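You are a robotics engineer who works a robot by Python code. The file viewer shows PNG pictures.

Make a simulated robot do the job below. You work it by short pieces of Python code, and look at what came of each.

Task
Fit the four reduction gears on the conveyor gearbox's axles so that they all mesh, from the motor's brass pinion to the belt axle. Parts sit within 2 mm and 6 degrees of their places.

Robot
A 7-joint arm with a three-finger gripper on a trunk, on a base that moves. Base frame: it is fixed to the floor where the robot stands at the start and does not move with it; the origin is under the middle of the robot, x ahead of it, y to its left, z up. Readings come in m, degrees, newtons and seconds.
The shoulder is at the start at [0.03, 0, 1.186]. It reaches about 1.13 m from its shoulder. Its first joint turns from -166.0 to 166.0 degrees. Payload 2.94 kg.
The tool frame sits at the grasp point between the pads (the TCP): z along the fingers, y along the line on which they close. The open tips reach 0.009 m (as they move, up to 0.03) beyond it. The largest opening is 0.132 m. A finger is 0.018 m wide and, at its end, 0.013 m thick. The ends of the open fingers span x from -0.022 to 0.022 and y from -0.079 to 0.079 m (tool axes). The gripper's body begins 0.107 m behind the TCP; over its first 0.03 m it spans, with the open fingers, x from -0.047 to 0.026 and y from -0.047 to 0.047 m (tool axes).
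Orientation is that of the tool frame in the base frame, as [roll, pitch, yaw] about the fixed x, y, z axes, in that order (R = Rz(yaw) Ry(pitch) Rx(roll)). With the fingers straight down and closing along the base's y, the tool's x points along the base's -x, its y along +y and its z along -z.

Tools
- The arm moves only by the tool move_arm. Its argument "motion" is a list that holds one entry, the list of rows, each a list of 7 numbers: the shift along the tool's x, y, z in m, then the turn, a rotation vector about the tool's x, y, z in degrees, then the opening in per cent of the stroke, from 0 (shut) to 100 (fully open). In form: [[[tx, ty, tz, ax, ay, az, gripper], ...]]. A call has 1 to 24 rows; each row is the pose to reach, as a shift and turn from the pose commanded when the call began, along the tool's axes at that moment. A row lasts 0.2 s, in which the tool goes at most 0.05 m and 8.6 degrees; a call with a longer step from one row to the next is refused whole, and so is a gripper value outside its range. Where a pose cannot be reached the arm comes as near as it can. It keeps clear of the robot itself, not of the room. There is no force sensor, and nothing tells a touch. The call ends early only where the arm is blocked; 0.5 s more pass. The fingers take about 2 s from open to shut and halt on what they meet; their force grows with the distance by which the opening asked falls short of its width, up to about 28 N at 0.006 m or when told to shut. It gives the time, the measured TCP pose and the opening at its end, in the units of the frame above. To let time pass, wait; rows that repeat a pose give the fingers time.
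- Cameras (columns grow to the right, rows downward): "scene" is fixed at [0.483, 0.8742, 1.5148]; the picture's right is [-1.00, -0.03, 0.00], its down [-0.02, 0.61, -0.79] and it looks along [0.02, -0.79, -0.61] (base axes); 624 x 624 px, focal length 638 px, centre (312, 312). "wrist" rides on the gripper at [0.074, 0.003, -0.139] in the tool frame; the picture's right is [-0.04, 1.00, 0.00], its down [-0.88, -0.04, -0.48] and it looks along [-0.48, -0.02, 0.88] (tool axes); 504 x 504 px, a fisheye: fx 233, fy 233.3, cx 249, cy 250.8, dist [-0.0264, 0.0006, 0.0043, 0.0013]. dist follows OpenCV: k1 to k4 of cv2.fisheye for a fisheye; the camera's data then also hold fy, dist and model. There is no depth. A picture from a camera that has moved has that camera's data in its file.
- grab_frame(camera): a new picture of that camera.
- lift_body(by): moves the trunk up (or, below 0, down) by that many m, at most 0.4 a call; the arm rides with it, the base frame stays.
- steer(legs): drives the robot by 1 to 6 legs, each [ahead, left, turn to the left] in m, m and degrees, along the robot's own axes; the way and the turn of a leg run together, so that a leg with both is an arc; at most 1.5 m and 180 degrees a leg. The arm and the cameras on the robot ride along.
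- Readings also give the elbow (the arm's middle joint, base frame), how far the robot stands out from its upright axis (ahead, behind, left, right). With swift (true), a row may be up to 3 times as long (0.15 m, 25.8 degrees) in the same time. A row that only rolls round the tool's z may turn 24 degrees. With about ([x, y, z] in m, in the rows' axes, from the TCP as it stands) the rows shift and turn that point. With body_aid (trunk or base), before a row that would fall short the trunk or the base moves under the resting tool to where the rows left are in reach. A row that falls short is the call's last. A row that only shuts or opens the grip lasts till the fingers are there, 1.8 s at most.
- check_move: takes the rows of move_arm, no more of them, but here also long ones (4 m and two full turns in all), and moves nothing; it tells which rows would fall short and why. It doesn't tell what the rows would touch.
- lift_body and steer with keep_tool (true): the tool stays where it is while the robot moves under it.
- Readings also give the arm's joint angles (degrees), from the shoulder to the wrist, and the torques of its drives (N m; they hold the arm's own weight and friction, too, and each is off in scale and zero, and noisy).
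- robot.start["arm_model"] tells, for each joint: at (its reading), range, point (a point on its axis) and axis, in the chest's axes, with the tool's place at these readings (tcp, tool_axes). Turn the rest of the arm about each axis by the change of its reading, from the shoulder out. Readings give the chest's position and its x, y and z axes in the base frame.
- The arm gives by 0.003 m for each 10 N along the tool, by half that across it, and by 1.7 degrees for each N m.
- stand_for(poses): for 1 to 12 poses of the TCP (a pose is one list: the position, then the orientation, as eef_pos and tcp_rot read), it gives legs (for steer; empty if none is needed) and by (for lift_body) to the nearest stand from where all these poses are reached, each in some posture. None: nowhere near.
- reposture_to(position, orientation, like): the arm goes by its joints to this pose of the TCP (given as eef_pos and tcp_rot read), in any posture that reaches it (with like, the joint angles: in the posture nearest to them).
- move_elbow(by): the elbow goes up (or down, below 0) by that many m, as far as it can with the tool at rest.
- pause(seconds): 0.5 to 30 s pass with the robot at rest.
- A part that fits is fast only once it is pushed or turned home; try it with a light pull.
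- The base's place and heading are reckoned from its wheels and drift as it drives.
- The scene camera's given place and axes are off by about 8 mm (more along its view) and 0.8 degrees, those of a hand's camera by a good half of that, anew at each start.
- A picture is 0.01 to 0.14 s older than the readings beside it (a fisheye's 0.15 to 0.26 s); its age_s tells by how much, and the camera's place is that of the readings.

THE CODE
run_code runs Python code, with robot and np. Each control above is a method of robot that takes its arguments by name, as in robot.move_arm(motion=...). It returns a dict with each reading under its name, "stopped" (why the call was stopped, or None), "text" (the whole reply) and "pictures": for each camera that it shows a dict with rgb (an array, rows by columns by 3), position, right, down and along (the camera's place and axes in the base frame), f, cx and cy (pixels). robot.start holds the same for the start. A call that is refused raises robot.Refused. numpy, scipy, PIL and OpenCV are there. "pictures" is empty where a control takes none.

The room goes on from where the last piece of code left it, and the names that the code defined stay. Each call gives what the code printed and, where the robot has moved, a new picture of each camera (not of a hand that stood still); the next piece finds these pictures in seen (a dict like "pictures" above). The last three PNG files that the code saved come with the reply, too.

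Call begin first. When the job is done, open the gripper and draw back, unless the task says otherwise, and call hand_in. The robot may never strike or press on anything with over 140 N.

Request:
begin()

```text
The code runs in /workdir/runs/start0.
time: 0.0
eef_pos: [0.435, -0.1536, 1.1209]
tcp_rot: [-179.9, -0.1, 179.9]
gripper_width: 0.1321
joint angles: [20.9, -6.3, 22.9, 111.2, 0.0, 52.2, -20.9]
joint torques: [-0.48, -18.17, -18.8, -11.25, -0.05, 0.2, 0.02]
elbow: [0.1039, -0.0296, 1.6113]
trunk travel left (down, up): [-0.25, 0.29]
robot x, y, heading: [-0.0006, 0.0017, 0.0]
stands out: [0.498, 0.27, 0.272, 0.27]
chest position: [0.0027, -0.0, 1.1854]
chest axes: [[1.0, 0.0, -0.0029], [0.0, 1.0, 0.0], [0.0029, 0.0, 1.0]]
at 0 s; pictures: scene, wrist
```

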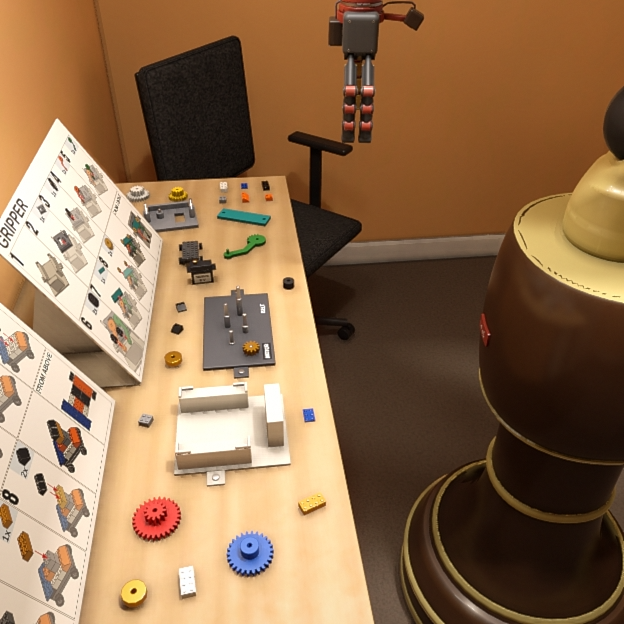

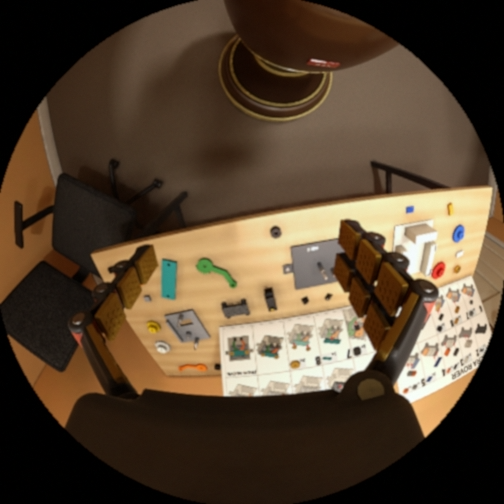

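```python
import pprint, cv2
from PIL import Image
s=robot.start
for k,v in s.items():
    if k!='pictures': print(k, v)
for c,p in s['pictures'].items():
    print(c,{k:v for k,v in p.items() if k!='rgb'})
im=s['pictures']['scene']['rgb']
Image.fromarray(im[160:400,100:340]).resize((1200,1200),Image.LANCZOS).save('a.png')
Image.fromarray(im[384:624,100:340]).resize((1200,1200),Image.LANCZOS).save('b.png')
Image.fromarray(s['pictures']['wrist']['rgb']).resize((1400,1400),Image.LANCZOS).save('c.png')
```

```text
stopped None
text time: 0.0
eef_pos: [0.435, -0.1536, 1.1209]
tcp_rot: [-179.9, -0.1, 179.9]
gripper_width: 0.1321
joint angles: [20.9, -6.3, 22.9, 111.2, 0.0, 52.2, -20.9]
joint torques: [-0.48, -18.17, -18.8, -11.25, -0.05, 0.2, 0.02]
elbow: [0.1039, -0.0296, 1.6113]
trunk travel left (down, up): [-0.25, 0.29]
robot x, y, heading: [-0.0006, 0.0017, 0.0]
stands out: [0.498, 0.27, 0.272, 0.27]
chest position: [0.0027, -0.0, 1.1854]
chest axes: [[1.0, 0.0, -0.0029], [0.0, 1.0, 0.0], [0.0029, 0.0, 1.0]]
time 0.0
eef_pos [0.435, -0.1536, 1.1209]
tcp_rot [-179.9, -0.1, 179.9]
gripper_width 0.1321
joint angles [20.9, -6.3, 22.9, 111.2, 0.0, 52.2, -20.9]
joint torques [-0.48, -18.17, -18.8, -11.25, -0.05, 0.2, 0.02]
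elbow [0.1039, -0.0296, 1.6113]
trunk travel left (down, up) [-0.25, 0.29]
robot x, y, heading [-0.0006, 0.0017, 0.0]
stands out [0.498, 0.27, 0.272, 0.27]
chest position [0.0027, -0.0, 1.1854]
chest axes [[1.0, 0.0, -0.0029], [0.0, 1.0, 0.0], [0.0029, 0.0, 1.0]]
arm_model {'at': [20.92, -6.32, 22.85, 111.2, 0.05, 52.17, -20.95], 'range': [[-164.0, 164.0], [-84.0, 118.0], [-26.0, 95.0], [2.0, 147.0], [-164.0, 164.0], [-115.0, 115.0], [-172.0, 172.0]], 'point': [[0.027, 0.0, -0.1768], [0.0265, 0.0, 0.0012], [0.0029, 0.0087, 0.2233], [0.0989, -0.0282, 0.4261], [0.2204, -0.0746, 0.3785], [0.4283, -0.1538, 0.2074], [0.4286, -0.1538, 0.1374]], 'axis': [[0.0029, 0.0, -1.0], [0.357, 0.9341, 0.0011], [0.357, 0.9341, 0.0011], [0.357, 0.9341, 0.0011], [0.7406, -0.2824, -0.6098], [0.3575, 0.9339, 0.0017], [0.0049, 0.0, -1.0]], 'slides': [False, False, False, False, False, False, False], 'tcp': [0.4296, -0.1538, -0.0606], 'tool_axes': [[-1.0, 0.0, -0.0049], [0.0, 1.0, 0.0], [0.0049, 0.0, -1.0]]}
scene {'position': array([0.483 , 0.8742, 1.5148]), 'right': array([-0.9997, -0.0258,  0.    ]), 'down': array([-0.0157,  0.6081, -0.7937]), 'along': array([ 0.0205, -0.7935, -0.6083]), 'f': 637.5, 'cx': 312.0, 'cy': 312.0, 'age_s': 0.084}
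wrist {'position': array([ 0.3615, -0.1491,  1.2608]), 'right': array([ 0.0423,  0.9991, -0.0011]), 'down': array([ 0.8787, -0.0367,  0.476 ]), 'along': array([ 0.4756, -0.0211, -0.8794]), 'f': 233.0, 'cx': 249.0, 'cy': 250.8, 'fy': 233.3, 'dist': array([-0.0264,  0.0006,  0.0043,  0.0013]), 'model': 'fisheye', 'age_s': 0.172}
at 0 s; pictures: a.png, b.png, c.png
```

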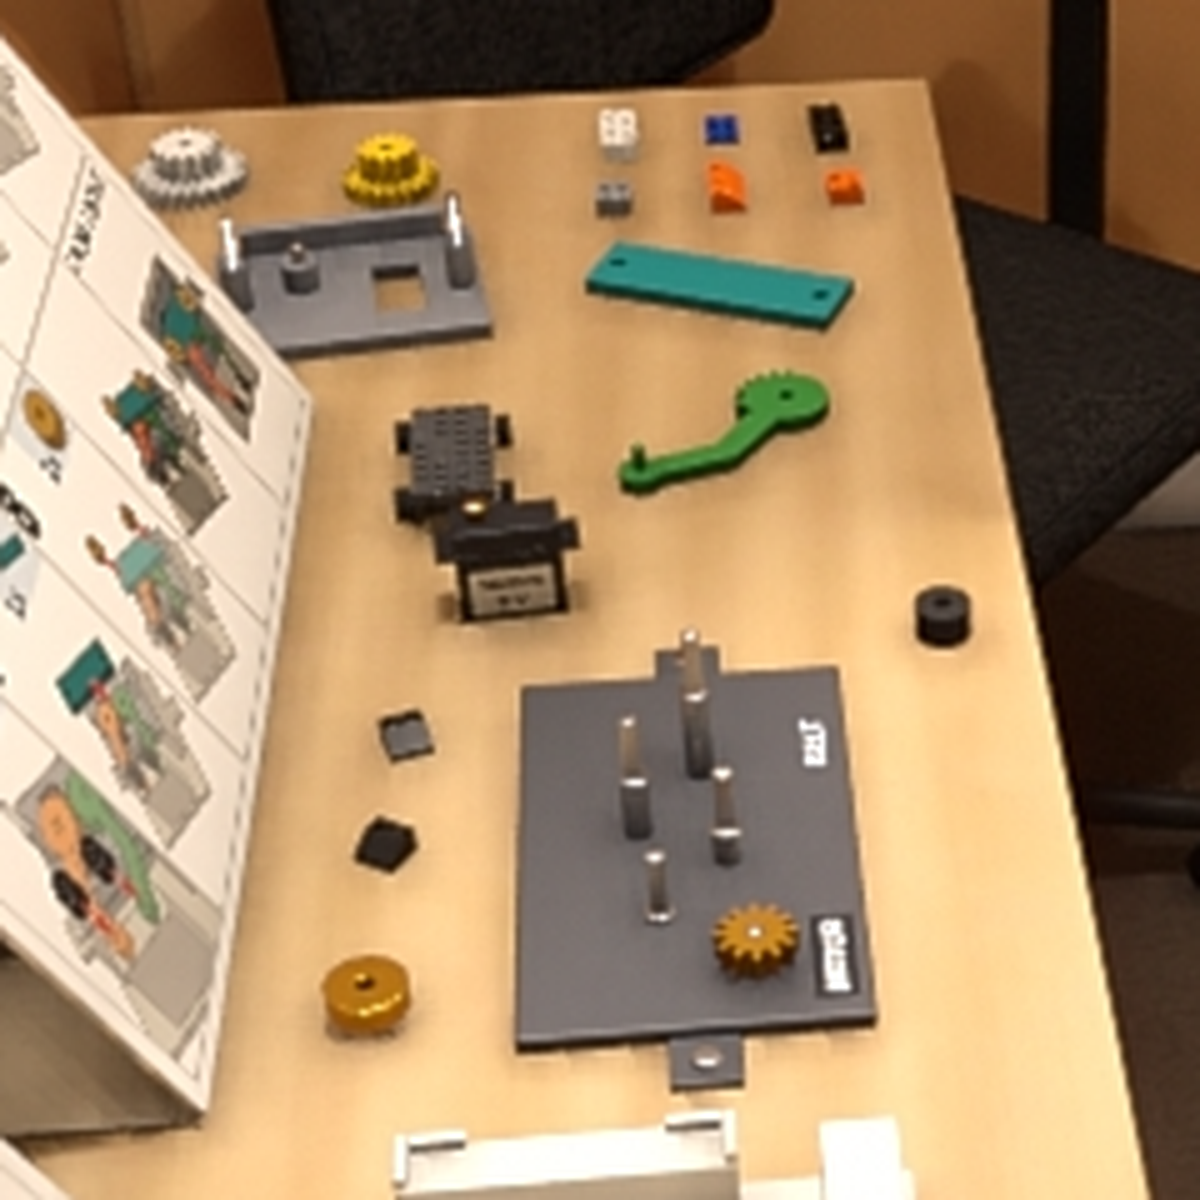

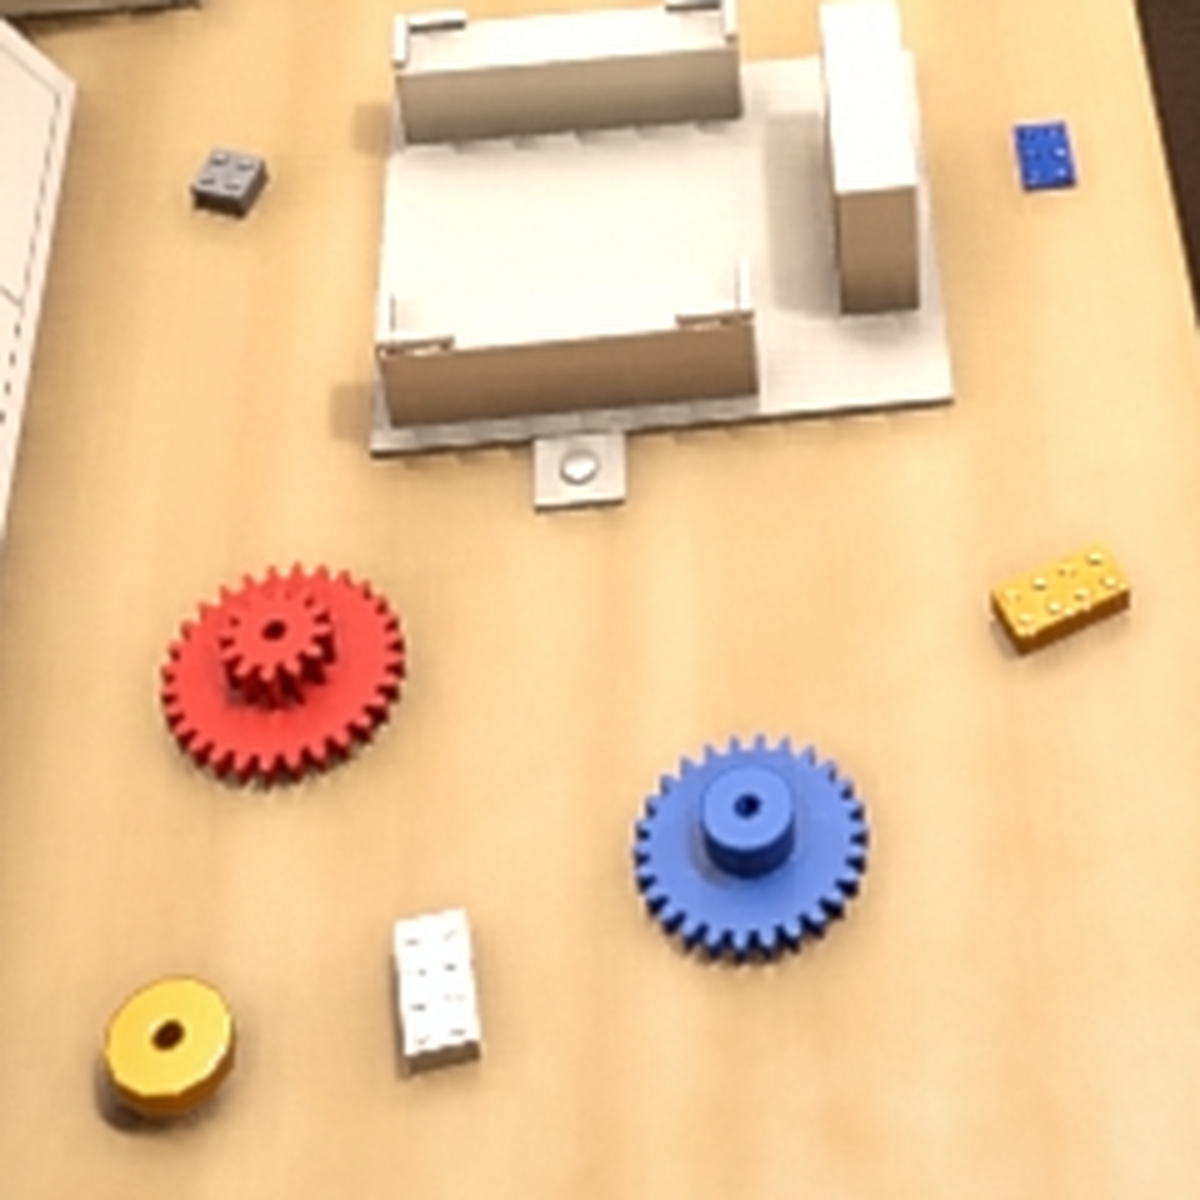

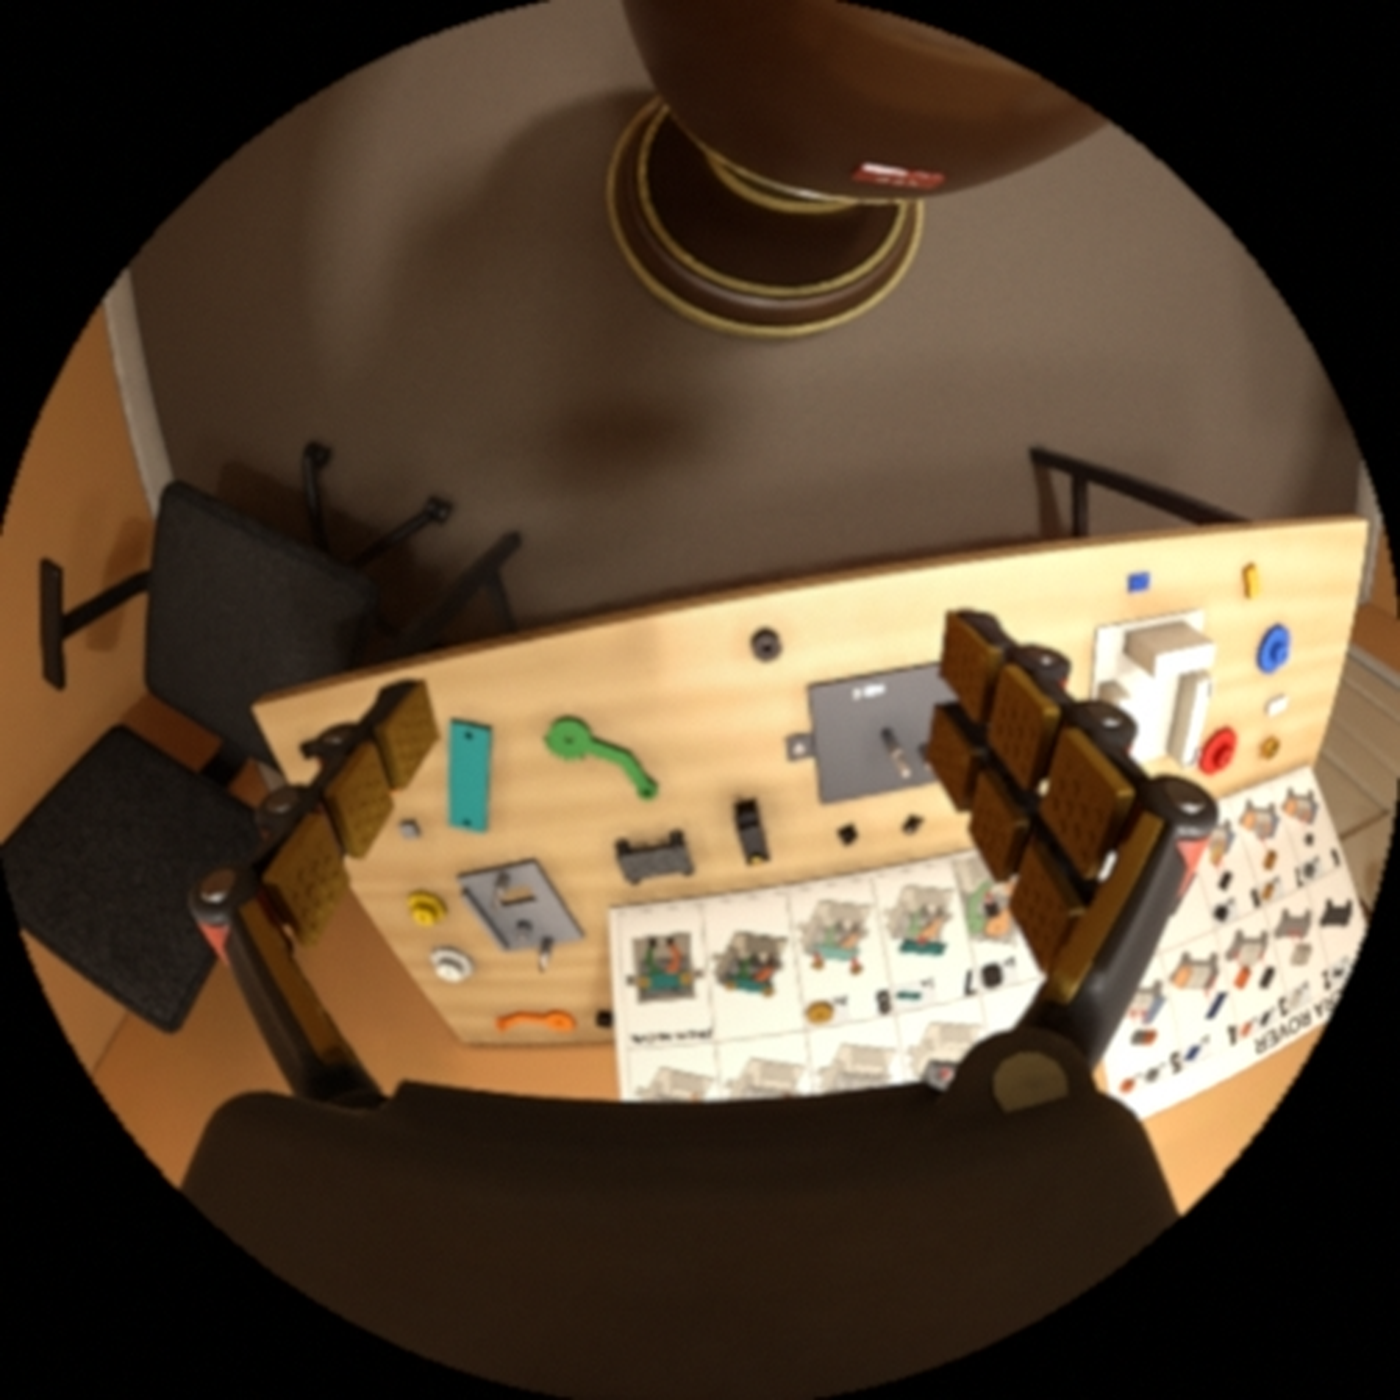

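```python
from scipy.spatial.transform import Rotation as Rot
import time
def Rcam(p): return np.array([p['right'],p['down'],p['along']],float).T
def ray_c(p,u,v):
    if p.get('model')=='fisheye':
        x=(u-p['cx'])/p['f']; y=(v-p['cy'])/p['fy']
        td=np.hypot(x,y); k=p['dist']; t=td
        for _ in range(20):
            t=td/(1+k[0]*t**2+k[1]*t**4+k[2]*t**6+k[3]*t**8)
        s=np.sin(t)/max(td,1e-12)
        return np.array([x*s,y*s,np.cos(t)])
    d=np.array([(u-p['cx'])/p['f'],(v-p['cy'])/p['f'],1.]); return d/np.linalg.norm(d)
def ray(p,u,v):
    d=Rcam(p)@ray_c(p,u,v); return np.array(p['position'],float),d/np.linalg.norm(d)
def proj_c(p,c):
    c=np.asarray(c,float)
    if p.get('model')=='fisheye':
        r=np.hypot(c[...,0],c[...,1]); t=np.arctan2(r,c[...,2]); k=p['dist']
        td=t*(1+k[0]*t**2+k[1]*t**4+k[2]*t**6+k[3]*t**8); s=td/np.maximum(r,1e-12)
        return np.stack([p['cx']+p['f']*c[...,0]*s,p['cy']+p['fy']*c[...,1]*s],-1)
    return np.stack([p['cx']+p['f']*c[...,0]/c[...,2],p['cy']+p['f']*c[...,1]/c[...,2]],-1)
def proj(p,X):
    return proj_c(p,(np.asarray(X,float)-p['position'])@Rcam(p))
def onz(p,u,v,z):
    o,d=ray(p,u,v); return o+d*(z-o[2])/d[2]
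def tri(obs):
    A=np.zeros((3,3));b=np.zeros(3)
    for p,u,v in obs:
        o,d=ray(p,u,v);M=np.eye(3)-np.outer(d,d);A+=M;b+=M@o
    X=np.linalg.solve(A,b)
    return X,[np.round(proj(p,X)-[u,v],1) for p,u,v in obs]
S0=s['pictures']['scene'];W0=s['pictures']['wrist']
k=504/1400
for n,a,b in [('black',(288.5,281),(765*k,645*k)),('blue',(249,545),(1280*k,650*k)),('red',(154.5,510),(1222*k,752*k)),('yellow',(177,189),(424*k,908*k)),('white',(137,188.5),(450*k,968*k)),('platecorner',(267,293),(808*k,685*k)),('platecorner2',(204,297),(822*k,802*k)),('tablecorner',(285,176),(252*k,705*k)),('green',(257,239),(570*k,740*k))]:
    print(n,tri([(S0,*a),(W0,*b)]))
```

```text
black (array([ 0.55174473, -0.10483215,  0.83608819]), [array([0.2, 0.1]), array([-0. ,  0.3])])
blue (array([0.56453077, 0.44767762, 0.83912718]), [array([3.2, 0.9]), array([-0.3,  1.3])])
red (array([0.68582855, 0.40339325, 0.83876571]), [array([3.5, 1.6]), array([-0.3,  1.6])])
yellow (array([ 0.8225359 , -0.44270405,  0.84786876]), [array([1.4, 1.9]), array([-0.5,  1.7])])
white (array([ 0.91509667, -0.440868  ,  0.85071379]), [array([0.8, 1.2]), array([-0.3,  0.9])])
platecorner (array([ 0.58877844, -0.07130659,  0.83144695]), [array([0.6, 0.3]), array([-0.1,  0.6])])
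platecorner2 (array([ 0.70128322, -0.05353225,  0.83257093]), [array([0.8, 0.6]), array([-0.2,  0.8])])
tablecorner (array([ 0.58649733, -0.56610177,  0.82926895]), [array([-0.1, -0.1]), array([ 0., -0.])])
green (array([ 0.62583574, -0.25651304,  0.83547637]), [array([-0.2, -0.1]), array([ 0. , -0.1])])
at 0 s; pictures: none, as the robot has not moved
```

```python
last=robot.start
def Rof(r): return Rot.from_euler('xyz',r,degrees=True).as_matrix()
def Rdown(yaw=0,tilt=0):
    # yaw about base z (deg) from the start orientation; tilt about tool y
    return Rot.from_euler('z',yaw,degrees=True).as_matrix()@np.diag([-1.,1,-1])@Rot.from_euler('y',tilt,degrees=True).as_matrix()
cmdP=np.array(last['eef_pos'],float); cmdR=Rof(last['tcp_rot']); grip=100.
def brief(r):
    print('t',r['time'],'pos',r['eef_pos'],'rot',r['tcp_rot'],'w',r['gripper_width'],'stop',r['stopped'])
def send(rows,**kw):
    global last
    last=robot.move_arm(motion=[[list(map(float,x)) for x in rows]],**kw)
    return last
def goto(P=None,R=None,g=None,step=0.03,astep=6.,hold=0,quiet=False):
    global cmdP,cmdR,grip
    P=cmdP.copy() if P is None else np.array(P,float)
    R=cmdR.copy() if R is None else R
    if g is not None: grip=float(g)
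    dP=P-cmdP; rv=Rot.from_matrix(cmdR.T@R).as_rotvec(degrees=True)
    n=max(1,int(np.ceil(max(np.linalg.norm(dP)/step,np.linalg.norm(rv)/astep)-1e-9)))
    P0=cmdP.copy();R0=cmdR.copy()
    fr=list(np.arange(1,n+1)/n)+[1.0]*hold
    while fr:
        ch=fr[:24];fr=fr[24:]
        rows=[]
        for f in ch:
            Pi=P0+dP*f;Ri=R0@Rot.from_rotvec(rv*f,degrees=True).as_matrix()
            rows.append([*(cmdR.T@(Pi-cmdP)),*Rot.from_matrix(cmdR.T@Ri).as_rotvec(degrees=True),grip])
        r=send(rows)
        cmdP,cmdR=Pi,Ri
        if r['stopped']:
            print('STOPPED',r['text']); sync(); break
    if not quiet: brief(last)
    return last
def sync():
    global cmdP,cmdR
    cmdP=np.array(last['eef_pos'],float); cmdR=Rof(last['tcp_rot'])
shots={}
def shot(name,cam='wrist'):
    r=robot.grab_frame(camera=cam)
    p=dict(r['pictures'][cam])
    p['P']=np.array(r.get('eef_pos',last['eef_pos']),float); p['R']=Rof(r.get('tcp_rot',last['tcp_rot'])); p['cmdP']=cmdP.copy(); p['cmdR']=cmdR.copy()
    p['w']=r.get('gripper_width',last['gripper_width'])
    shots[name]=p
    return p
def crop(p,u0,v0,u1,v1,fn='a.png',size=1200,gamma=1.0):
    im=p['rgb'][v0:v1,u0:u1]; sc=size/max(u1-u0,v1-v0)
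    im=(255*(im/255.)**gamma).astype(np.uint8)
    Image.fromarray(im).resize((int((u1-u0)*sc),int((v1-v0)*sc)),Image.BICUBIC).save(fn)
    return sc
goto([0.60,0.03,1.12],Rdown())
goto([0.62,0.03,0.97],Rdown())
print(last['text'])
r=robot.grab_frame(camera='wrist'); print(r.keys(), r['text'])
p=shot('g0')
crop(p,100,100,400,400)
```

```text
t 3.1 pos [0.6008, 0.0304, 1.1241] rot [-179.9, -0.1, 179.9] w 0.1321 stop None
t 5.0 pos [0.6218, 0.0294, 0.972] rot [-179.8, -0.1, 179.9] w 0.1321 stop None
time: 5.0
eef_pos: [0.6218, 0.0294, 0.972]
tcp_rot: [-179.8, -0.1, 179.9]
gripper_width: 0.1321
joint angles: [-2.8, 21.1, 26.2, 89.5, 0.0, 43.0, 2.8]
joint torques: [-0.03, -30.88, -22.37, -10.11, -0.02, 0.12, 0.05]
elbow: [0.3, 0.0127, 1.5175]
joints allow a turn about the tool's z of: [170.0, -170.0]
trunk travel left (down, up): [-0.25, 0.29]
robot x, y, heading: [-0.0006, 0.0017, 0.0]
stands out: [0.675, 0.27, 0.274, 0.27]
chest position: [0.005, 0.0017, 1.1856]
chest axes: [[1.0, 0.0, -0.0047], [0.0, 1.0, -0.0011], [0.0047, 0.0011, 1.0]]
dict_keys(['stopped', 'text', 'taken', 'pictures']) taken
at 5 s; pictures: scene, wrist, a.png
```

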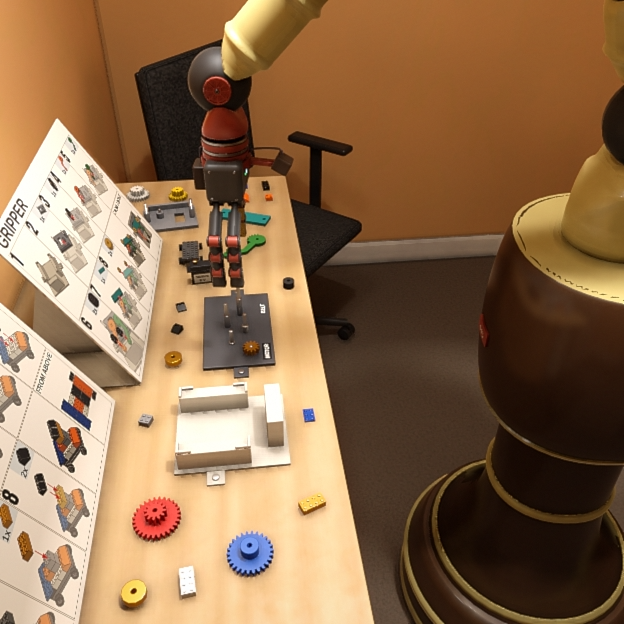

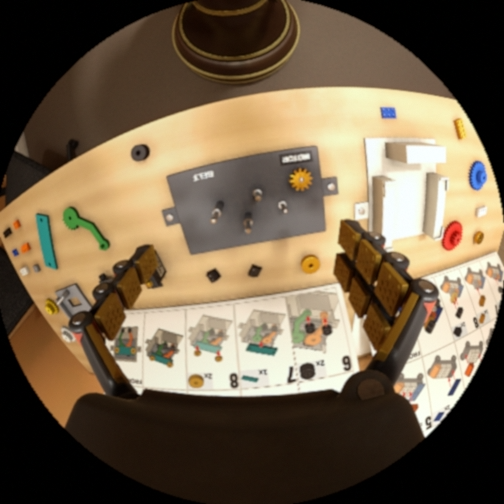

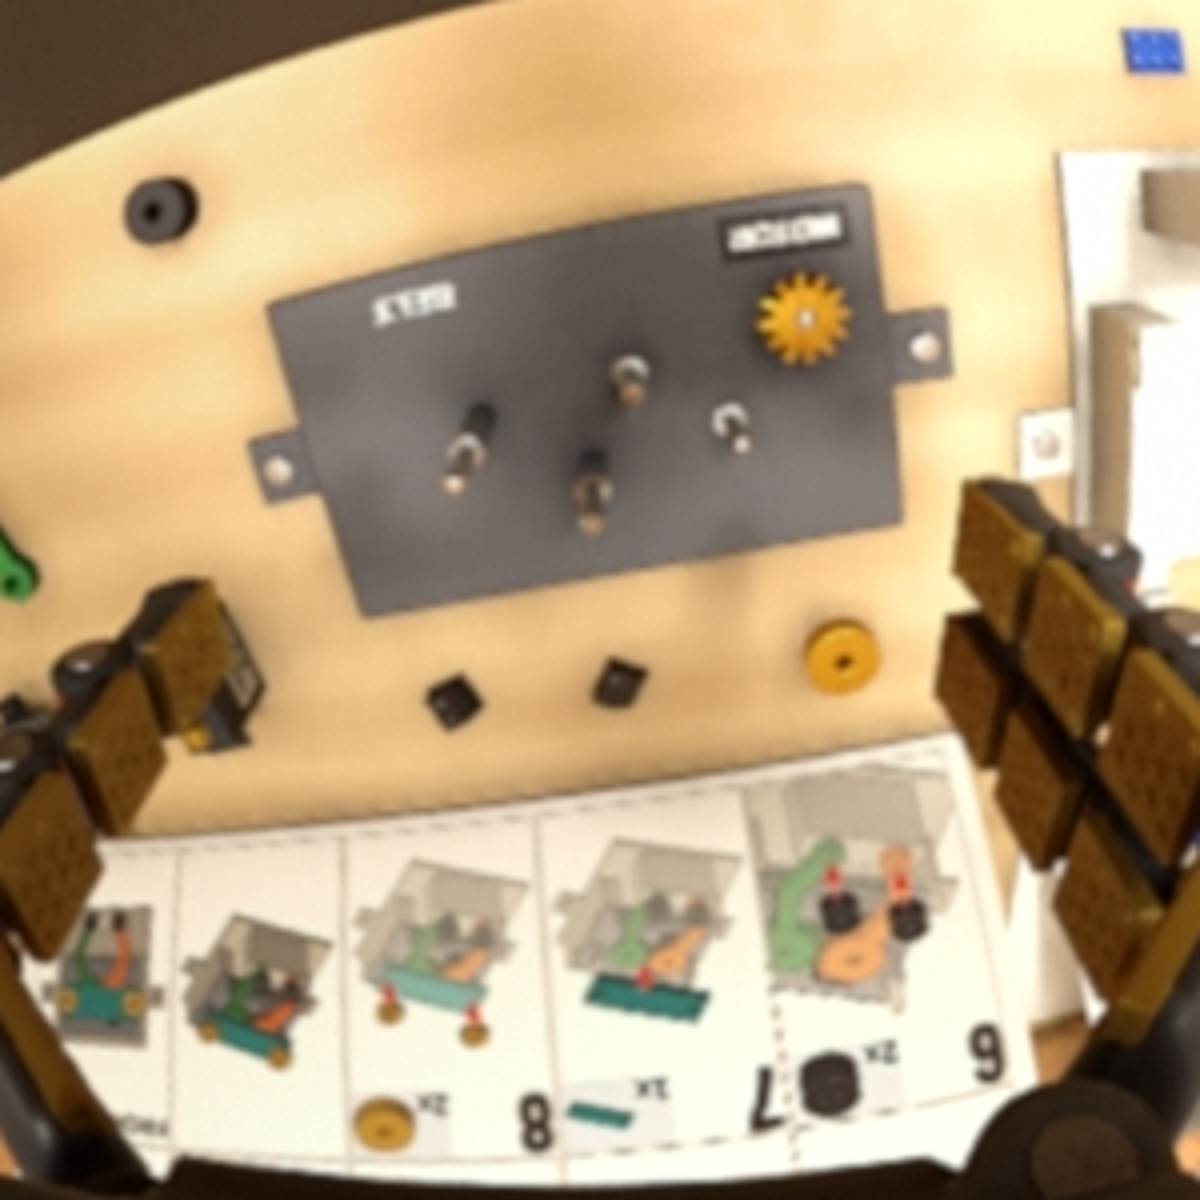

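```python
views=[((0.66,0.03,0.94),0),((0.66,0.08,0.94),0),((0.66,-0.02,0.94),0),((0.60,0.03,0.94),0),((0.63,0.03,0.94),45),((0.63,0.05,0.94),90),((0.63,0.03,0.94),-45),((0.63,0.01,0.94),-90)]
for i,(P,y) in enumerate(views):
    goto(P,Rdown(y)); robot.pause(seconds=0.6)
    p=shot(f'g{i+1}'); print(np.round(p['position'],4),p['age_s'])
def sheet(names,fn,box=(70,60,430,420),cols=3,size=500):
    rows=(len(names)+cols-1)//cols
    im=Image.new('RGB',(cols*size,rows*size))
    for i,n in enumerate(names):
        im.paste(Image.fromarray(shots[n]['rgb']).crop(box).resize((size,size),Image.BICUBIC),((i%cols)*size,(i//cols)*size))
    im.save(fn)
sheet([f'g{i}' for i in range(9)],'a.png')
```

```text
t 5.9 pos [0.6577, 0.0307, 0.9415] rot [-179.8, -0.2, 179.9] w 0.1321 stop None
[0.5844 0.0351 1.0804] 0.172
t 8.0 pos [0.6572, 0.0804, 0.9407] rot [-179.8, -0.1, 179.9] w 0.1321 stop None
[0.5832 0.0852 1.0817] 0.185
t 9.8 pos [0.6614, -0.021, 0.9408] rot [180.0, -0.1, 179.9] w 0.1321 stop None
[ 0.5874 -0.0151  1.0812] 0.165
t 11.7 pos [0.6009, 0.0291, 0.9395] rot [-179.8, -0.1, 179.9] w 0.1321 stop None
[0.5275 0.0344 1.0786] 0.179
t 14.4 pos [0.6297, 0.0314, 0.9404] rot [-179.9, -0.2, -134.7] w 0.1321 stop None
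[ 0.5752 -0.0185  1.0816] 0.174
t 17.0 pos [0.6287, 0.0508, 0.9422] rot [179.9, 0.0, -89.7] w 0.1321 stop None
[ 0.6269 -0.0201  1.0838] 0.187
t 22.7 pos [0.6319, 0.0297, 0.9421] rot [-180.0, 0.0, 135.0] w 0.1321 stop None
[0.5789 0.0861 1.0837] 0.177
t 25.3 pos [0.6309, 0.01, 0.9424] rot [-179.9, -0.1, 90.2] w 0.1321 stop None
[0.633  0.0862 1.0827] 0.156
at 26 s; pictures: scene, wrist, a.png
```

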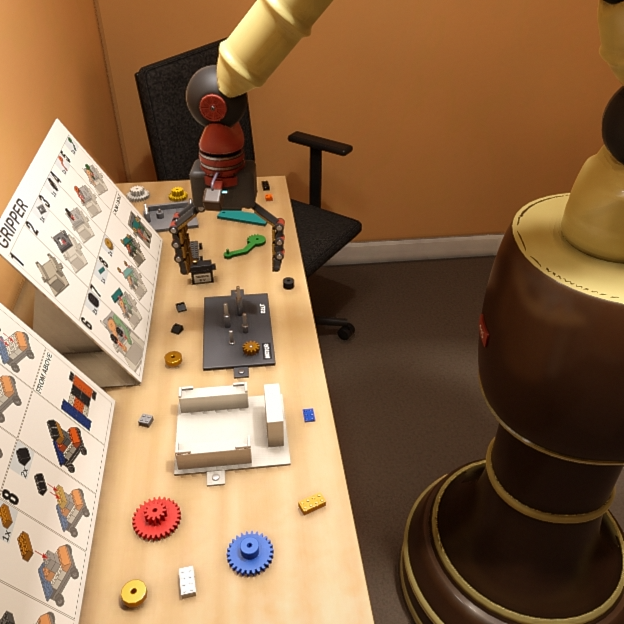

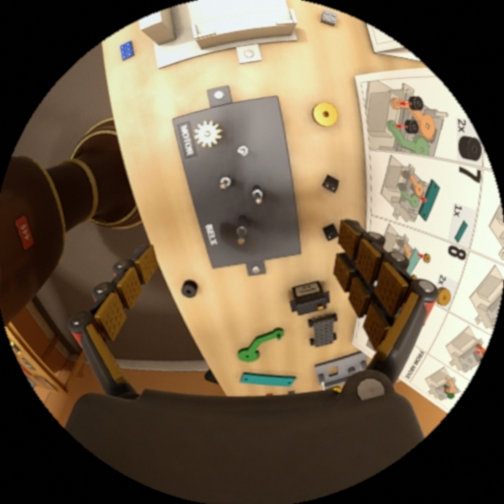

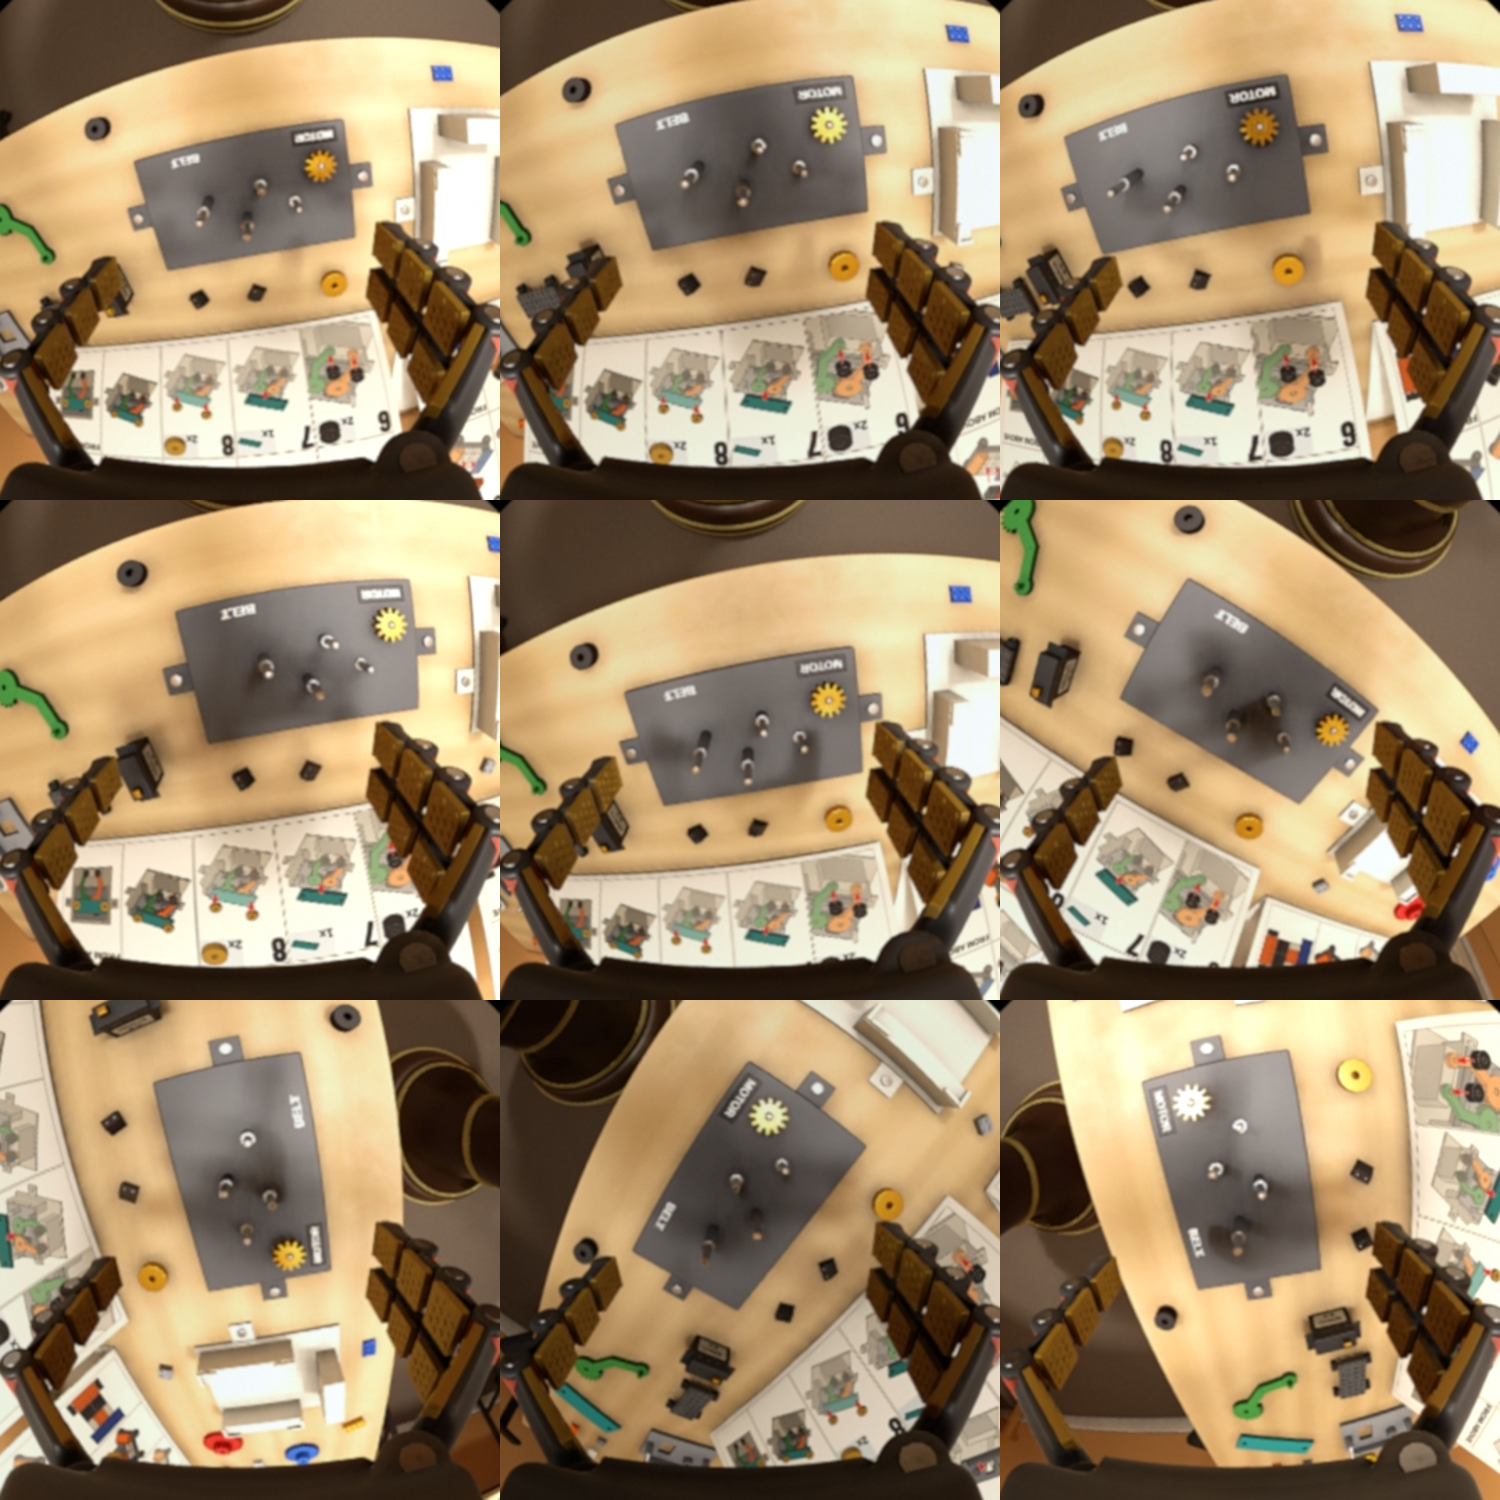

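```python
def gray(p): return cv2.cvtColor(p['rgb'],cv2.COLOR_RGB2GRAY)
sift=cv2.SIFT_create(contrastThreshold=0.02)
def feats(p):
    g=cv2.resize(gray(p),None,fx=2,fy=2,interpolation=cv2.INTER_CUBIC)
    k,d=sift.detectAndCompute(g,None)
    return np.array([((q.pt[0]+.5)/2-.5,(q.pt[1]+.5)/2-.5) for q in k]),d
F={n:feats(shots[n]) for n in ['g1','g2','g3','g4']}
pts=[]
for a,b in [('g2','g3'),('g1','g4'),('g2','g4')]:
    m=cv2.BFMatcher().knnMatch(F[a][1],F[b][1],k=2)
    for m1,m2 in m:
        if m1.distance<0.7*m2.distance:
            ua,ub=F[a][0][m1.queryIdx],F[b][0][m1.trainIdx]
            if np.linalg.norm(ua-ub)<3: continue
            X,e=tri([(shots[a],*ua),(shots[b],*ub)])
            if np.abs(e).max()<1.5 and a=='g2': pts.append(X)
pts=np.array(pts);print(len(pts))
tb=pts[(pts[:,0]<0.76)&(pts[:,0]>0.5)&(abs(pts[:,2]-0.83)<0.05)]
print(np.round(tb,3))
bd=pts[(pts[:,0]>0.77)&(pts[:,1]<0.1)&(pts[:,2]>0.8)&(pts[:,0]<1)]
print(np.round(bd,3))
for n,p in shots.items():
    print(n,np.round(p['R'].T@(p['position']-p['P']),4),np.round(Rot.from_matrix(p['R'].T@Rcam(p)).as_euler('xyz',degrees=True),2), np.round(p['P']-p['cmdP'],4))
```

```text
352
[[ 0.608 -0.357  0.813]
 [ 0.617 -0.327  0.835]
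 [ 0.727 -0.399  0.826]
 [ 0.625 -0.271  0.834]
 [ 0.613 -0.262  0.836]
 [ 0.686 -0.324  0.819]
 [ 0.624 -0.256  0.835]
 [ 0.638 -0.249  0.837]
 [ 0.76  -0.313  0.829]
 [ 0.626 -0.245  0.817]
 [ 0.622 -0.219  0.825]
 [ 0.737 -0.233  0.841]
 [ 0.676 -0.198  0.839]
 [ 0.675 -0.198  0.831]
 [ 0.675 -0.198  0.831]
 [ 0.553 -0.099  0.837]
 [ 0.702 -0.106  0.832]
 [ 0.695 -0.108  0.824]
 [ 0.598 -0.033  0.833]
 [ 0.592 -0.03   0.834]
 [ 0.593 -0.026  0.833]
 [ 0.596 -0.017  0.833]
 [ 0.59  -0.015  0.835]
 [ 0.59  -0.015  0.835]
 [ 0.59  -0.009  0.833]
 [ 0.576  0.07   0.831]
 [ 0.576  0.076  0.833]
 [ 0.617  0.142  0.826]
 [ 0.545  0.182  0.825]
 [ 0.545  0.187  0.826]
 [ 0.635  0.191  0.826]
 [ 0.627  0.195  0.825]
 [ 0.598  0.196  0.858]
 [ 0.505  0.213  0.826]
 [ 0.547  0.217  0.828]
 [ 0.675  0.309  0.825]
 [ 0.578  0.302  0.857]
 [ 0.687  0.405  0.839]
 [ 0.68   0.403  0.842]
 [ 0.684  0.411  0.842]
 [ 0.712 -0.444  0.831]
 [ 0.609 -0.351  0.827]
 [ 0.616 -0.324  0.836]
 [ 0.616 -0.327  0.827]
 [ 0.616 -0.327  0.827]
 [ 0.708 -0.362  0.837]
 [ 0.637 -0.3    0.828]
 [ 0.716 -0.348  0.831]
 [ 0.639 -0.25   0.835]
 [ 0.642 -0.247  0.832]
 [ 0.626 -0.238  0.822]
 [ 0.623 -0.219  0.824]
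 [ 0.676 -0.198  0.839]
 [ 0.551 -0.101  0.832]
 [ 0.552 -0.103  0.83 ]
 [ 0.712 -0.106  0.837]
 [ 0.711 -0.105  0.838]
 [ 0.568 -0.075  0.823]
 [ 0.706 -0.103  0.834]
 [ 0.592 -0.029  0.835]
 [ 0.598 -0.027  0.835]
 [ 0.59  -0.015  0.836]
 [ 0.743 -0.018  0.834]
 [ 0.733  0.034  0.827]
 [ 0.576  0.07   0.834]
 [ 0.576  0.076  0.835]
 [ 0.58   0.079  0.838]
 [ 0.575  0.082  0.836]
 [ 0.569  0.089  0.835]
 [ 0.572  0.101  0.835]
 [ 0.709  0.109  0.826]
 [ 0.546  0.187  0.827]
 [ 0.575  0.194  0.841]
 [ 0.508  0.211  0.826]
 [ 0.58   0.212  0.834]
 [ 0.548  0.214  0.835]
 [ 0.674  0.305  0.829]
 [ 0.581  0.304  0.869]
 [ 0.683  0.39   0.85 ]
 [ 0.678  0.394  0.848]
 [ 0.704  0.461  0.83 ]
 [ 0.542  0.432  0.827]
 [ 0.628  0.439  0.847]
 [ 0.571  0.442  0.838]
 [ 0.686  0.501  0.833]
 [ 0.619  0.48   0.833]
 [ 0.751  0.548  0.853]
 [ 0.755  0.529  0.87 ]
 [ 0.706  0.557  0.827]
 [ 0.74   0.552  0.861]
 [ 0.74   0.552  0.861]
 [ 0.727  0.616  0.836]
 [ 0.727  0.616  0.836]]
[[ 0.829 -0.458  0.848]
 [ 0.805 -0.366  0.827]
 [ 0.814 -0.358  0.822]
 [ 0.815 -0.359  0.822]
 [ 0.836 -0.115  0.899]
 [ 0.83  -0.106  0.888]
 [ 0.834 -0.1    0.901]
 [ 0.823 -0.091  0.878]
 [ 0.829 -0.085  0.891]
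 [ 0.797 -0.08   0.841]
 [ 0.824 -0.073  0.884]
 [ 0.831 -0.067  0.895]
 [ 0.848 -0.054  0.94 ]
 [ 0.83  -0.057  0.902]
 [ 0.83  -0.057  0.902]
 [ 0.844 -0.049  0.928]
 [ 0.817 -0.053  0.881]
 [ 0.827 -0.046  0.902]
 [ 0.827 -0.046  0.902]
 [ 0.83  -0.047  0.901]
 [ 0.83  -0.047  0.901]
 [ 0.846 -0.042  0.933]
 [ 0.855 -0.04   0.945]
 [ 0.81  -0.044  0.87 ]
 [ 0.846 -0.037  0.933]
 [ 0.846 -0.037  0.933]
 [ 0.816 -0.038  0.883]
 [ 0.827 -0.03   0.907]
 [ 0.818 -0.032  0.884]
 [ 0.826 -0.024  0.904]
 [ 0.83  -0.023  0.911]
 [ 0.83  -0.023  0.911]
 [ 0.823 -0.023  0.895]
 [ 0.817 -0.019  0.888]
 [ 0.828 -0.018  0.902]
 [ 0.843 -0.001  0.938]
 [ 0.842  0.001  0.933]
 [ 0.807  0.007  0.875]
 [ 0.841  0.015  0.938]
 [ 0.814  0.026  0.892]
 [ 0.807  0.027  0.881]
 [ 0.815  0.033  0.899]
 [ 0.836  0.034  0.933]
 [ 0.813  0.034  0.896]
 [ 0.835  0.038  0.933]
 [ 0.839  0.038  0.939]
 [ 0.833  0.039  0.927]
 [ 0.814  0.039  0.896]
 [ 0.835  0.041  0.934]
 [ 0.833  0.044  0.932]
 [ 0.833  0.044  0.932]
 [ 0.835  0.044  0.936]
 [ 0.812  0.044  0.893]
 [ 0.833  0.047  0.934]
 [ 0.812  0.047  0.895]
 [ 0.807  0.048  0.886]
 [ 0.812  0.048  0.893]
 [ 0.813  0.05   0.899]
 [ 0.809  0.051  0.891]
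 [ 0.818  0.053  0.907]
 [ 0.811  0.056  0.896]
 [ 0.807  0.061  0.888]
 [ 0.802  0.061  0.879]
 [ 0.802  0.061  0.879]
 [ 0.82   0.062  0.911]
 [ 0.82   0.062  0.91 ]
 [ 0.805  0.071  0.88 ]
 [ 0.811  0.071  0.896]
 [ 0.797  0.075  0.877]
 [ 0.829  0.08   0.935]
 [ 0.824  0.081  0.93 ]
 [ 0.837  0.082  0.944]
 [ 0.784  0.09   0.825]
 [ 0.829  0.087  0.936]
 [ 0.787  0.096  0.864]
 [ 0.806  0.097  0.894]
 [ 0.906 -0.458  0.832]
 [ 0.916 -0.451  0.847]
 [ 0.933 -0.472  0.837]
 [ 0.906 -0.439  0.841]
 [ 0.928 -0.443  0.836]
 [ 0.943 -0.467  0.814]
 [ 0.837 -0.115  0.899]
 [ 0.842 -0.11   0.909]
 [ 0.838 -0.11   0.902]
 [ 0.839 -0.108  0.906]
 [ 0.829 -0.105  0.889]
 [ 0.829 -0.085  0.891]
 [ 0.82  -0.085  0.877]
 [ 0.823 -0.071  0.886]
 [ 0.817 -0.072  0.875]
 [ 0.82  -0.069  0.881]
 [ 0.8   -0.075  0.842]
 [ 0.796 -0.074  0.838]
 [ 0.828 -0.065  0.897]
 [ 0.813 -0.069  0.868]
 [ 0.831 -0.057  0.902]
 [ 0.831 -0.057  0.902]
 [ 0.817 -0.052  0.881]
 [ 0.825 -0.045  0.905]
 [ 0.825 -0.045  0.905]
 [ 0.829 -0.046  0.902]
 [ 0.829 -0.046  0.902]
 [ 0.813 -0.047  0.876]
 [ 0.8   -0.048  0.851]
 [ 0.816 -0.039  0.888]
 [ 0.82  -0.038  0.889]
 [ 0.816 -0.037  0.883]
 [ 0.816 -0.037  0.883]
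 [ 0.816 -0.037  0.883]
 [ 0.812 -0.035  0.873]
 [ 0.812 -0.035  0.873]
 [ 0.801 -0.036  0.856]
 [ 0.828 -0.03   0.907]
 [ 0.817 -0.031  0.885]
 [ 0.821 -0.029  0.889]
 [ 0.81  -0.027  0.874]
 [ 0.826 -0.024  0.904]
 [ 0.828 -0.018  0.903]
 [ 0.828 -0.018  0.903]
 [ 0.81  -0.013  0.873]
 [ 0.798 -0.006  0.857]
 [ 0.788 -0.     0.838]
 [ 0.788  0.004  0.843]
 [ 0.813  0.008  0.887]
 [ 0.806  0.008  0.876]
 [ 0.818  0.017  0.895]
 [ 0.797  0.025  0.864]
 [ 0.809  0.027  0.88 ]
 [ 0.809  0.027  0.88 ]
 [ 0.815  0.033  0.9  ]
 [ 0.812  0.035  0.897]
 [ 0.814  0.04   0.897]
 [ 0.8    0.041  0.87 ]
 [ 0.807  0.043  0.884]
 [ 0.814  0.047  0.894]
 [ 0.807  0.048  0.886]
 [ 0.813  0.051  0.9  ]
 [ 0.819  0.055  0.898]
 [ 0.813  0.056  0.893]
 [ 0.814  0.061  0.901]
 [ 0.807  0.061  0.889]
 [ 0.803  0.061  0.88 ]
 [ 0.82   0.062  0.911]
 [ 0.822  0.062  0.911]
 [ 0.801  0.064  0.873]
 [ 0.795  0.072  0.869]
 [ 0.797  0.075  0.877]
 [ 0.787  0.091  0.864]]
g0 [ 0.0757  0.0043 -0.1399] [-28.52   0.1   92.35] [ 0.0018 -0.0006  0.002 ]
g1 [ 0.0738  0.0038 -0.1387] [-2.845e+01  2.000e-02  9.236e+01] [-0.0023  0.0007  0.0015]
g2 [ 0.0743  0.0042 -0.1409] [-28.37   0.2   92.32] [-0.0028  0.0004  0.0007]
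g3 [ 0.0743  0.0058 -0.1403] [-28.38  -0.12  92.38] [ 0.0014 -0.001   0.0008]
g4 [ 0.0737  0.0047 -0.139 ] [-28.35   0.22  92.35] [ 0.0009 -0.0009 -0.0005]
g5 [ 0.0743  0.0034 -0.1409] [-2.848e+01  3.000e-02  9.258e+01] [-0.0003  0.0014  0.0004]
g6 [ 0.0709  0.0024 -0.1416] [-2.821e+01  6.000e-02  9.269e+01] [-0.0013  0.0008  0.0022]
g7 [ 0.0774  0.0024 -0.1416] [-28.41  -0.14  92.35] [ 0.0019 -0.0003  0.0021]
g8 [ 0.0764  0.0021 -0.1402] [-2.840e+01  1.000e-02  9.228e+01] [ 0.0009 -0.      0.0024]
at 26 s; pictures: none, as the robot has not moved
```

```python
def pause(t=0.6):
    global last
    last=robot.pause(seconds=t); return last
def info(p): print('  cam',np.round(p['position'],4),'intool',np.round(p['R'].T@(p['position']-p['P']),4),np.round(Rot.from_matrix(p['R'].T@Rcam(p)).as_euler('xyz',degrees=True),2))
for i in range(2):
    brief(pause(1.0)); info(shot('tmp'))
for i in range(6):
    goto(cmdP+[0.001,0,0]); pp=last['pictures']['wrist']; print('  movecam',np.round(pp['position'],4))
    brief(pause(0.6)); info(shot(f'h{i}'))
```

```text
t 26.9 pos [0.6308, 0.01, 0.9422] rot [-180.0, -0.1, 90.4] w 0.1321 stop None
  cam [0.633  0.0862 1.0827] intool [ 0.0764  0.0027 -0.1404] [-2.840e+01 -9.000e-02  9.246e+01]
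t 27.9 pos [0.6308, 0.01, 0.9422] rot [-180.0, -0.1, 90.4] w 0.1321 stop None
  cam [0.633  0.0862 1.0827] intool [ 0.0764  0.0027 -0.1404] [-2.840e+01 -9.000e-02  9.246e+01]
t 28.3 pos [0.6318, 0.0117, 0.9428] rot [-180.0, -0.1, 90.4] w 0.1321 stop None
Traceback (most recent call last):
  File "code6", line 9, in <module>
    goto(cmdP+[0.001,0,0]); pp=last['pictures']['wrist']; print('  movecam',np.round(pp['position'],4))
                               ~~~~~~~~~~~~~~~~^^^^^^^^^
KeyError: 'wrist'
at 28 s; pictures: scene, wrist
```

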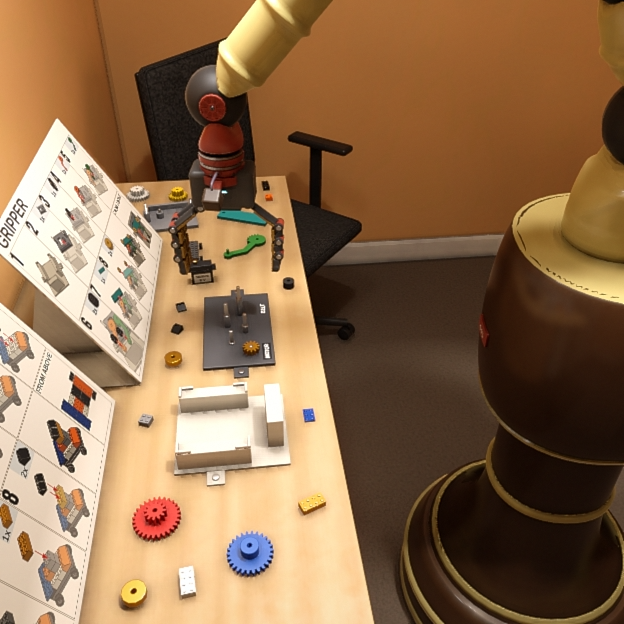

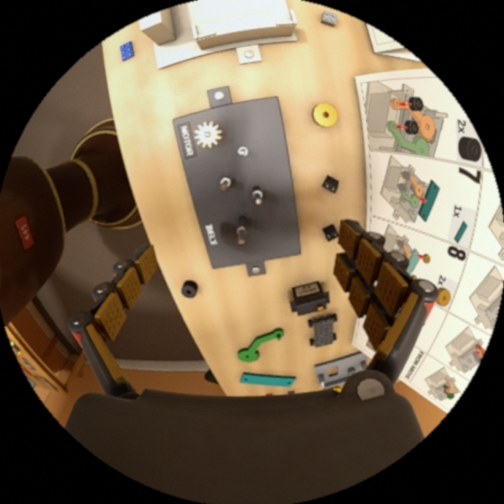

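```python
for i in range(6):
    goto(cmdP+[0.001,0,0],quiet=True)
    brief(pause(0.6)); info(shot(f'h{i}'))
```

```text
t 29.2 pos [0.6318, 0.0117, 0.9427] rot [-180.0, -0.1, 90.4] w 0.1321 stop None
  cam [0.6349 0.0868 1.0831] intool [ 0.0753  0.0036 -0.1403] [-2.837e+01 -4.000e-02  9.246e+01]
t 30.4 pos [0.6344, 0.0116, 0.9429] rot [-180.0, -0.1, 90.4] w 0.1321 stop None
  cam [0.6356 0.0857 1.0817] intool [ 0.0743  0.0017 -0.1387] [-2.841e+01 -7.000e-02  9.246e+01]
t 31.4 pos [0.6342, 0.0116, 0.942] rot [-180.0, -0.1, 90.4] w 0.1321 stop None
  cam [0.6361 0.0871 1.083 ] intool [ 0.0757  0.0024 -0.1409] [-28.42  -0.14  92.47]
t 32.3 pos [0.6342, 0.0116, 0.9419] rot [-180.0, -0.1, 90.4] w 0.1321 stop None
  cam [0.6361 0.0871 1.0829] intool [ 0.0757  0.0024 -0.1409] [-28.42  -0.14  92.48]
t 33.5 pos [0.6362, 0.0122, 0.9412] rot [-180.0, -0.1, 90.4] w 0.1321 stop None
  cam [0.6397 0.0857 1.0816] intool [ 0.0737  0.004  -0.1403] [-28.46  -0.14  92.44]
t 34.6 pos [0.6371, 0.012, 0.9414] rot [-180.0, -0.1, 90.4] w 0.1321 stop None
  cam [0.639  0.0866 1.082 ] intool [ 0.0748  0.0024 -0.1405] [-28.47  -0.11  92.42]
at 35 s; pictures: scene, wrist
```

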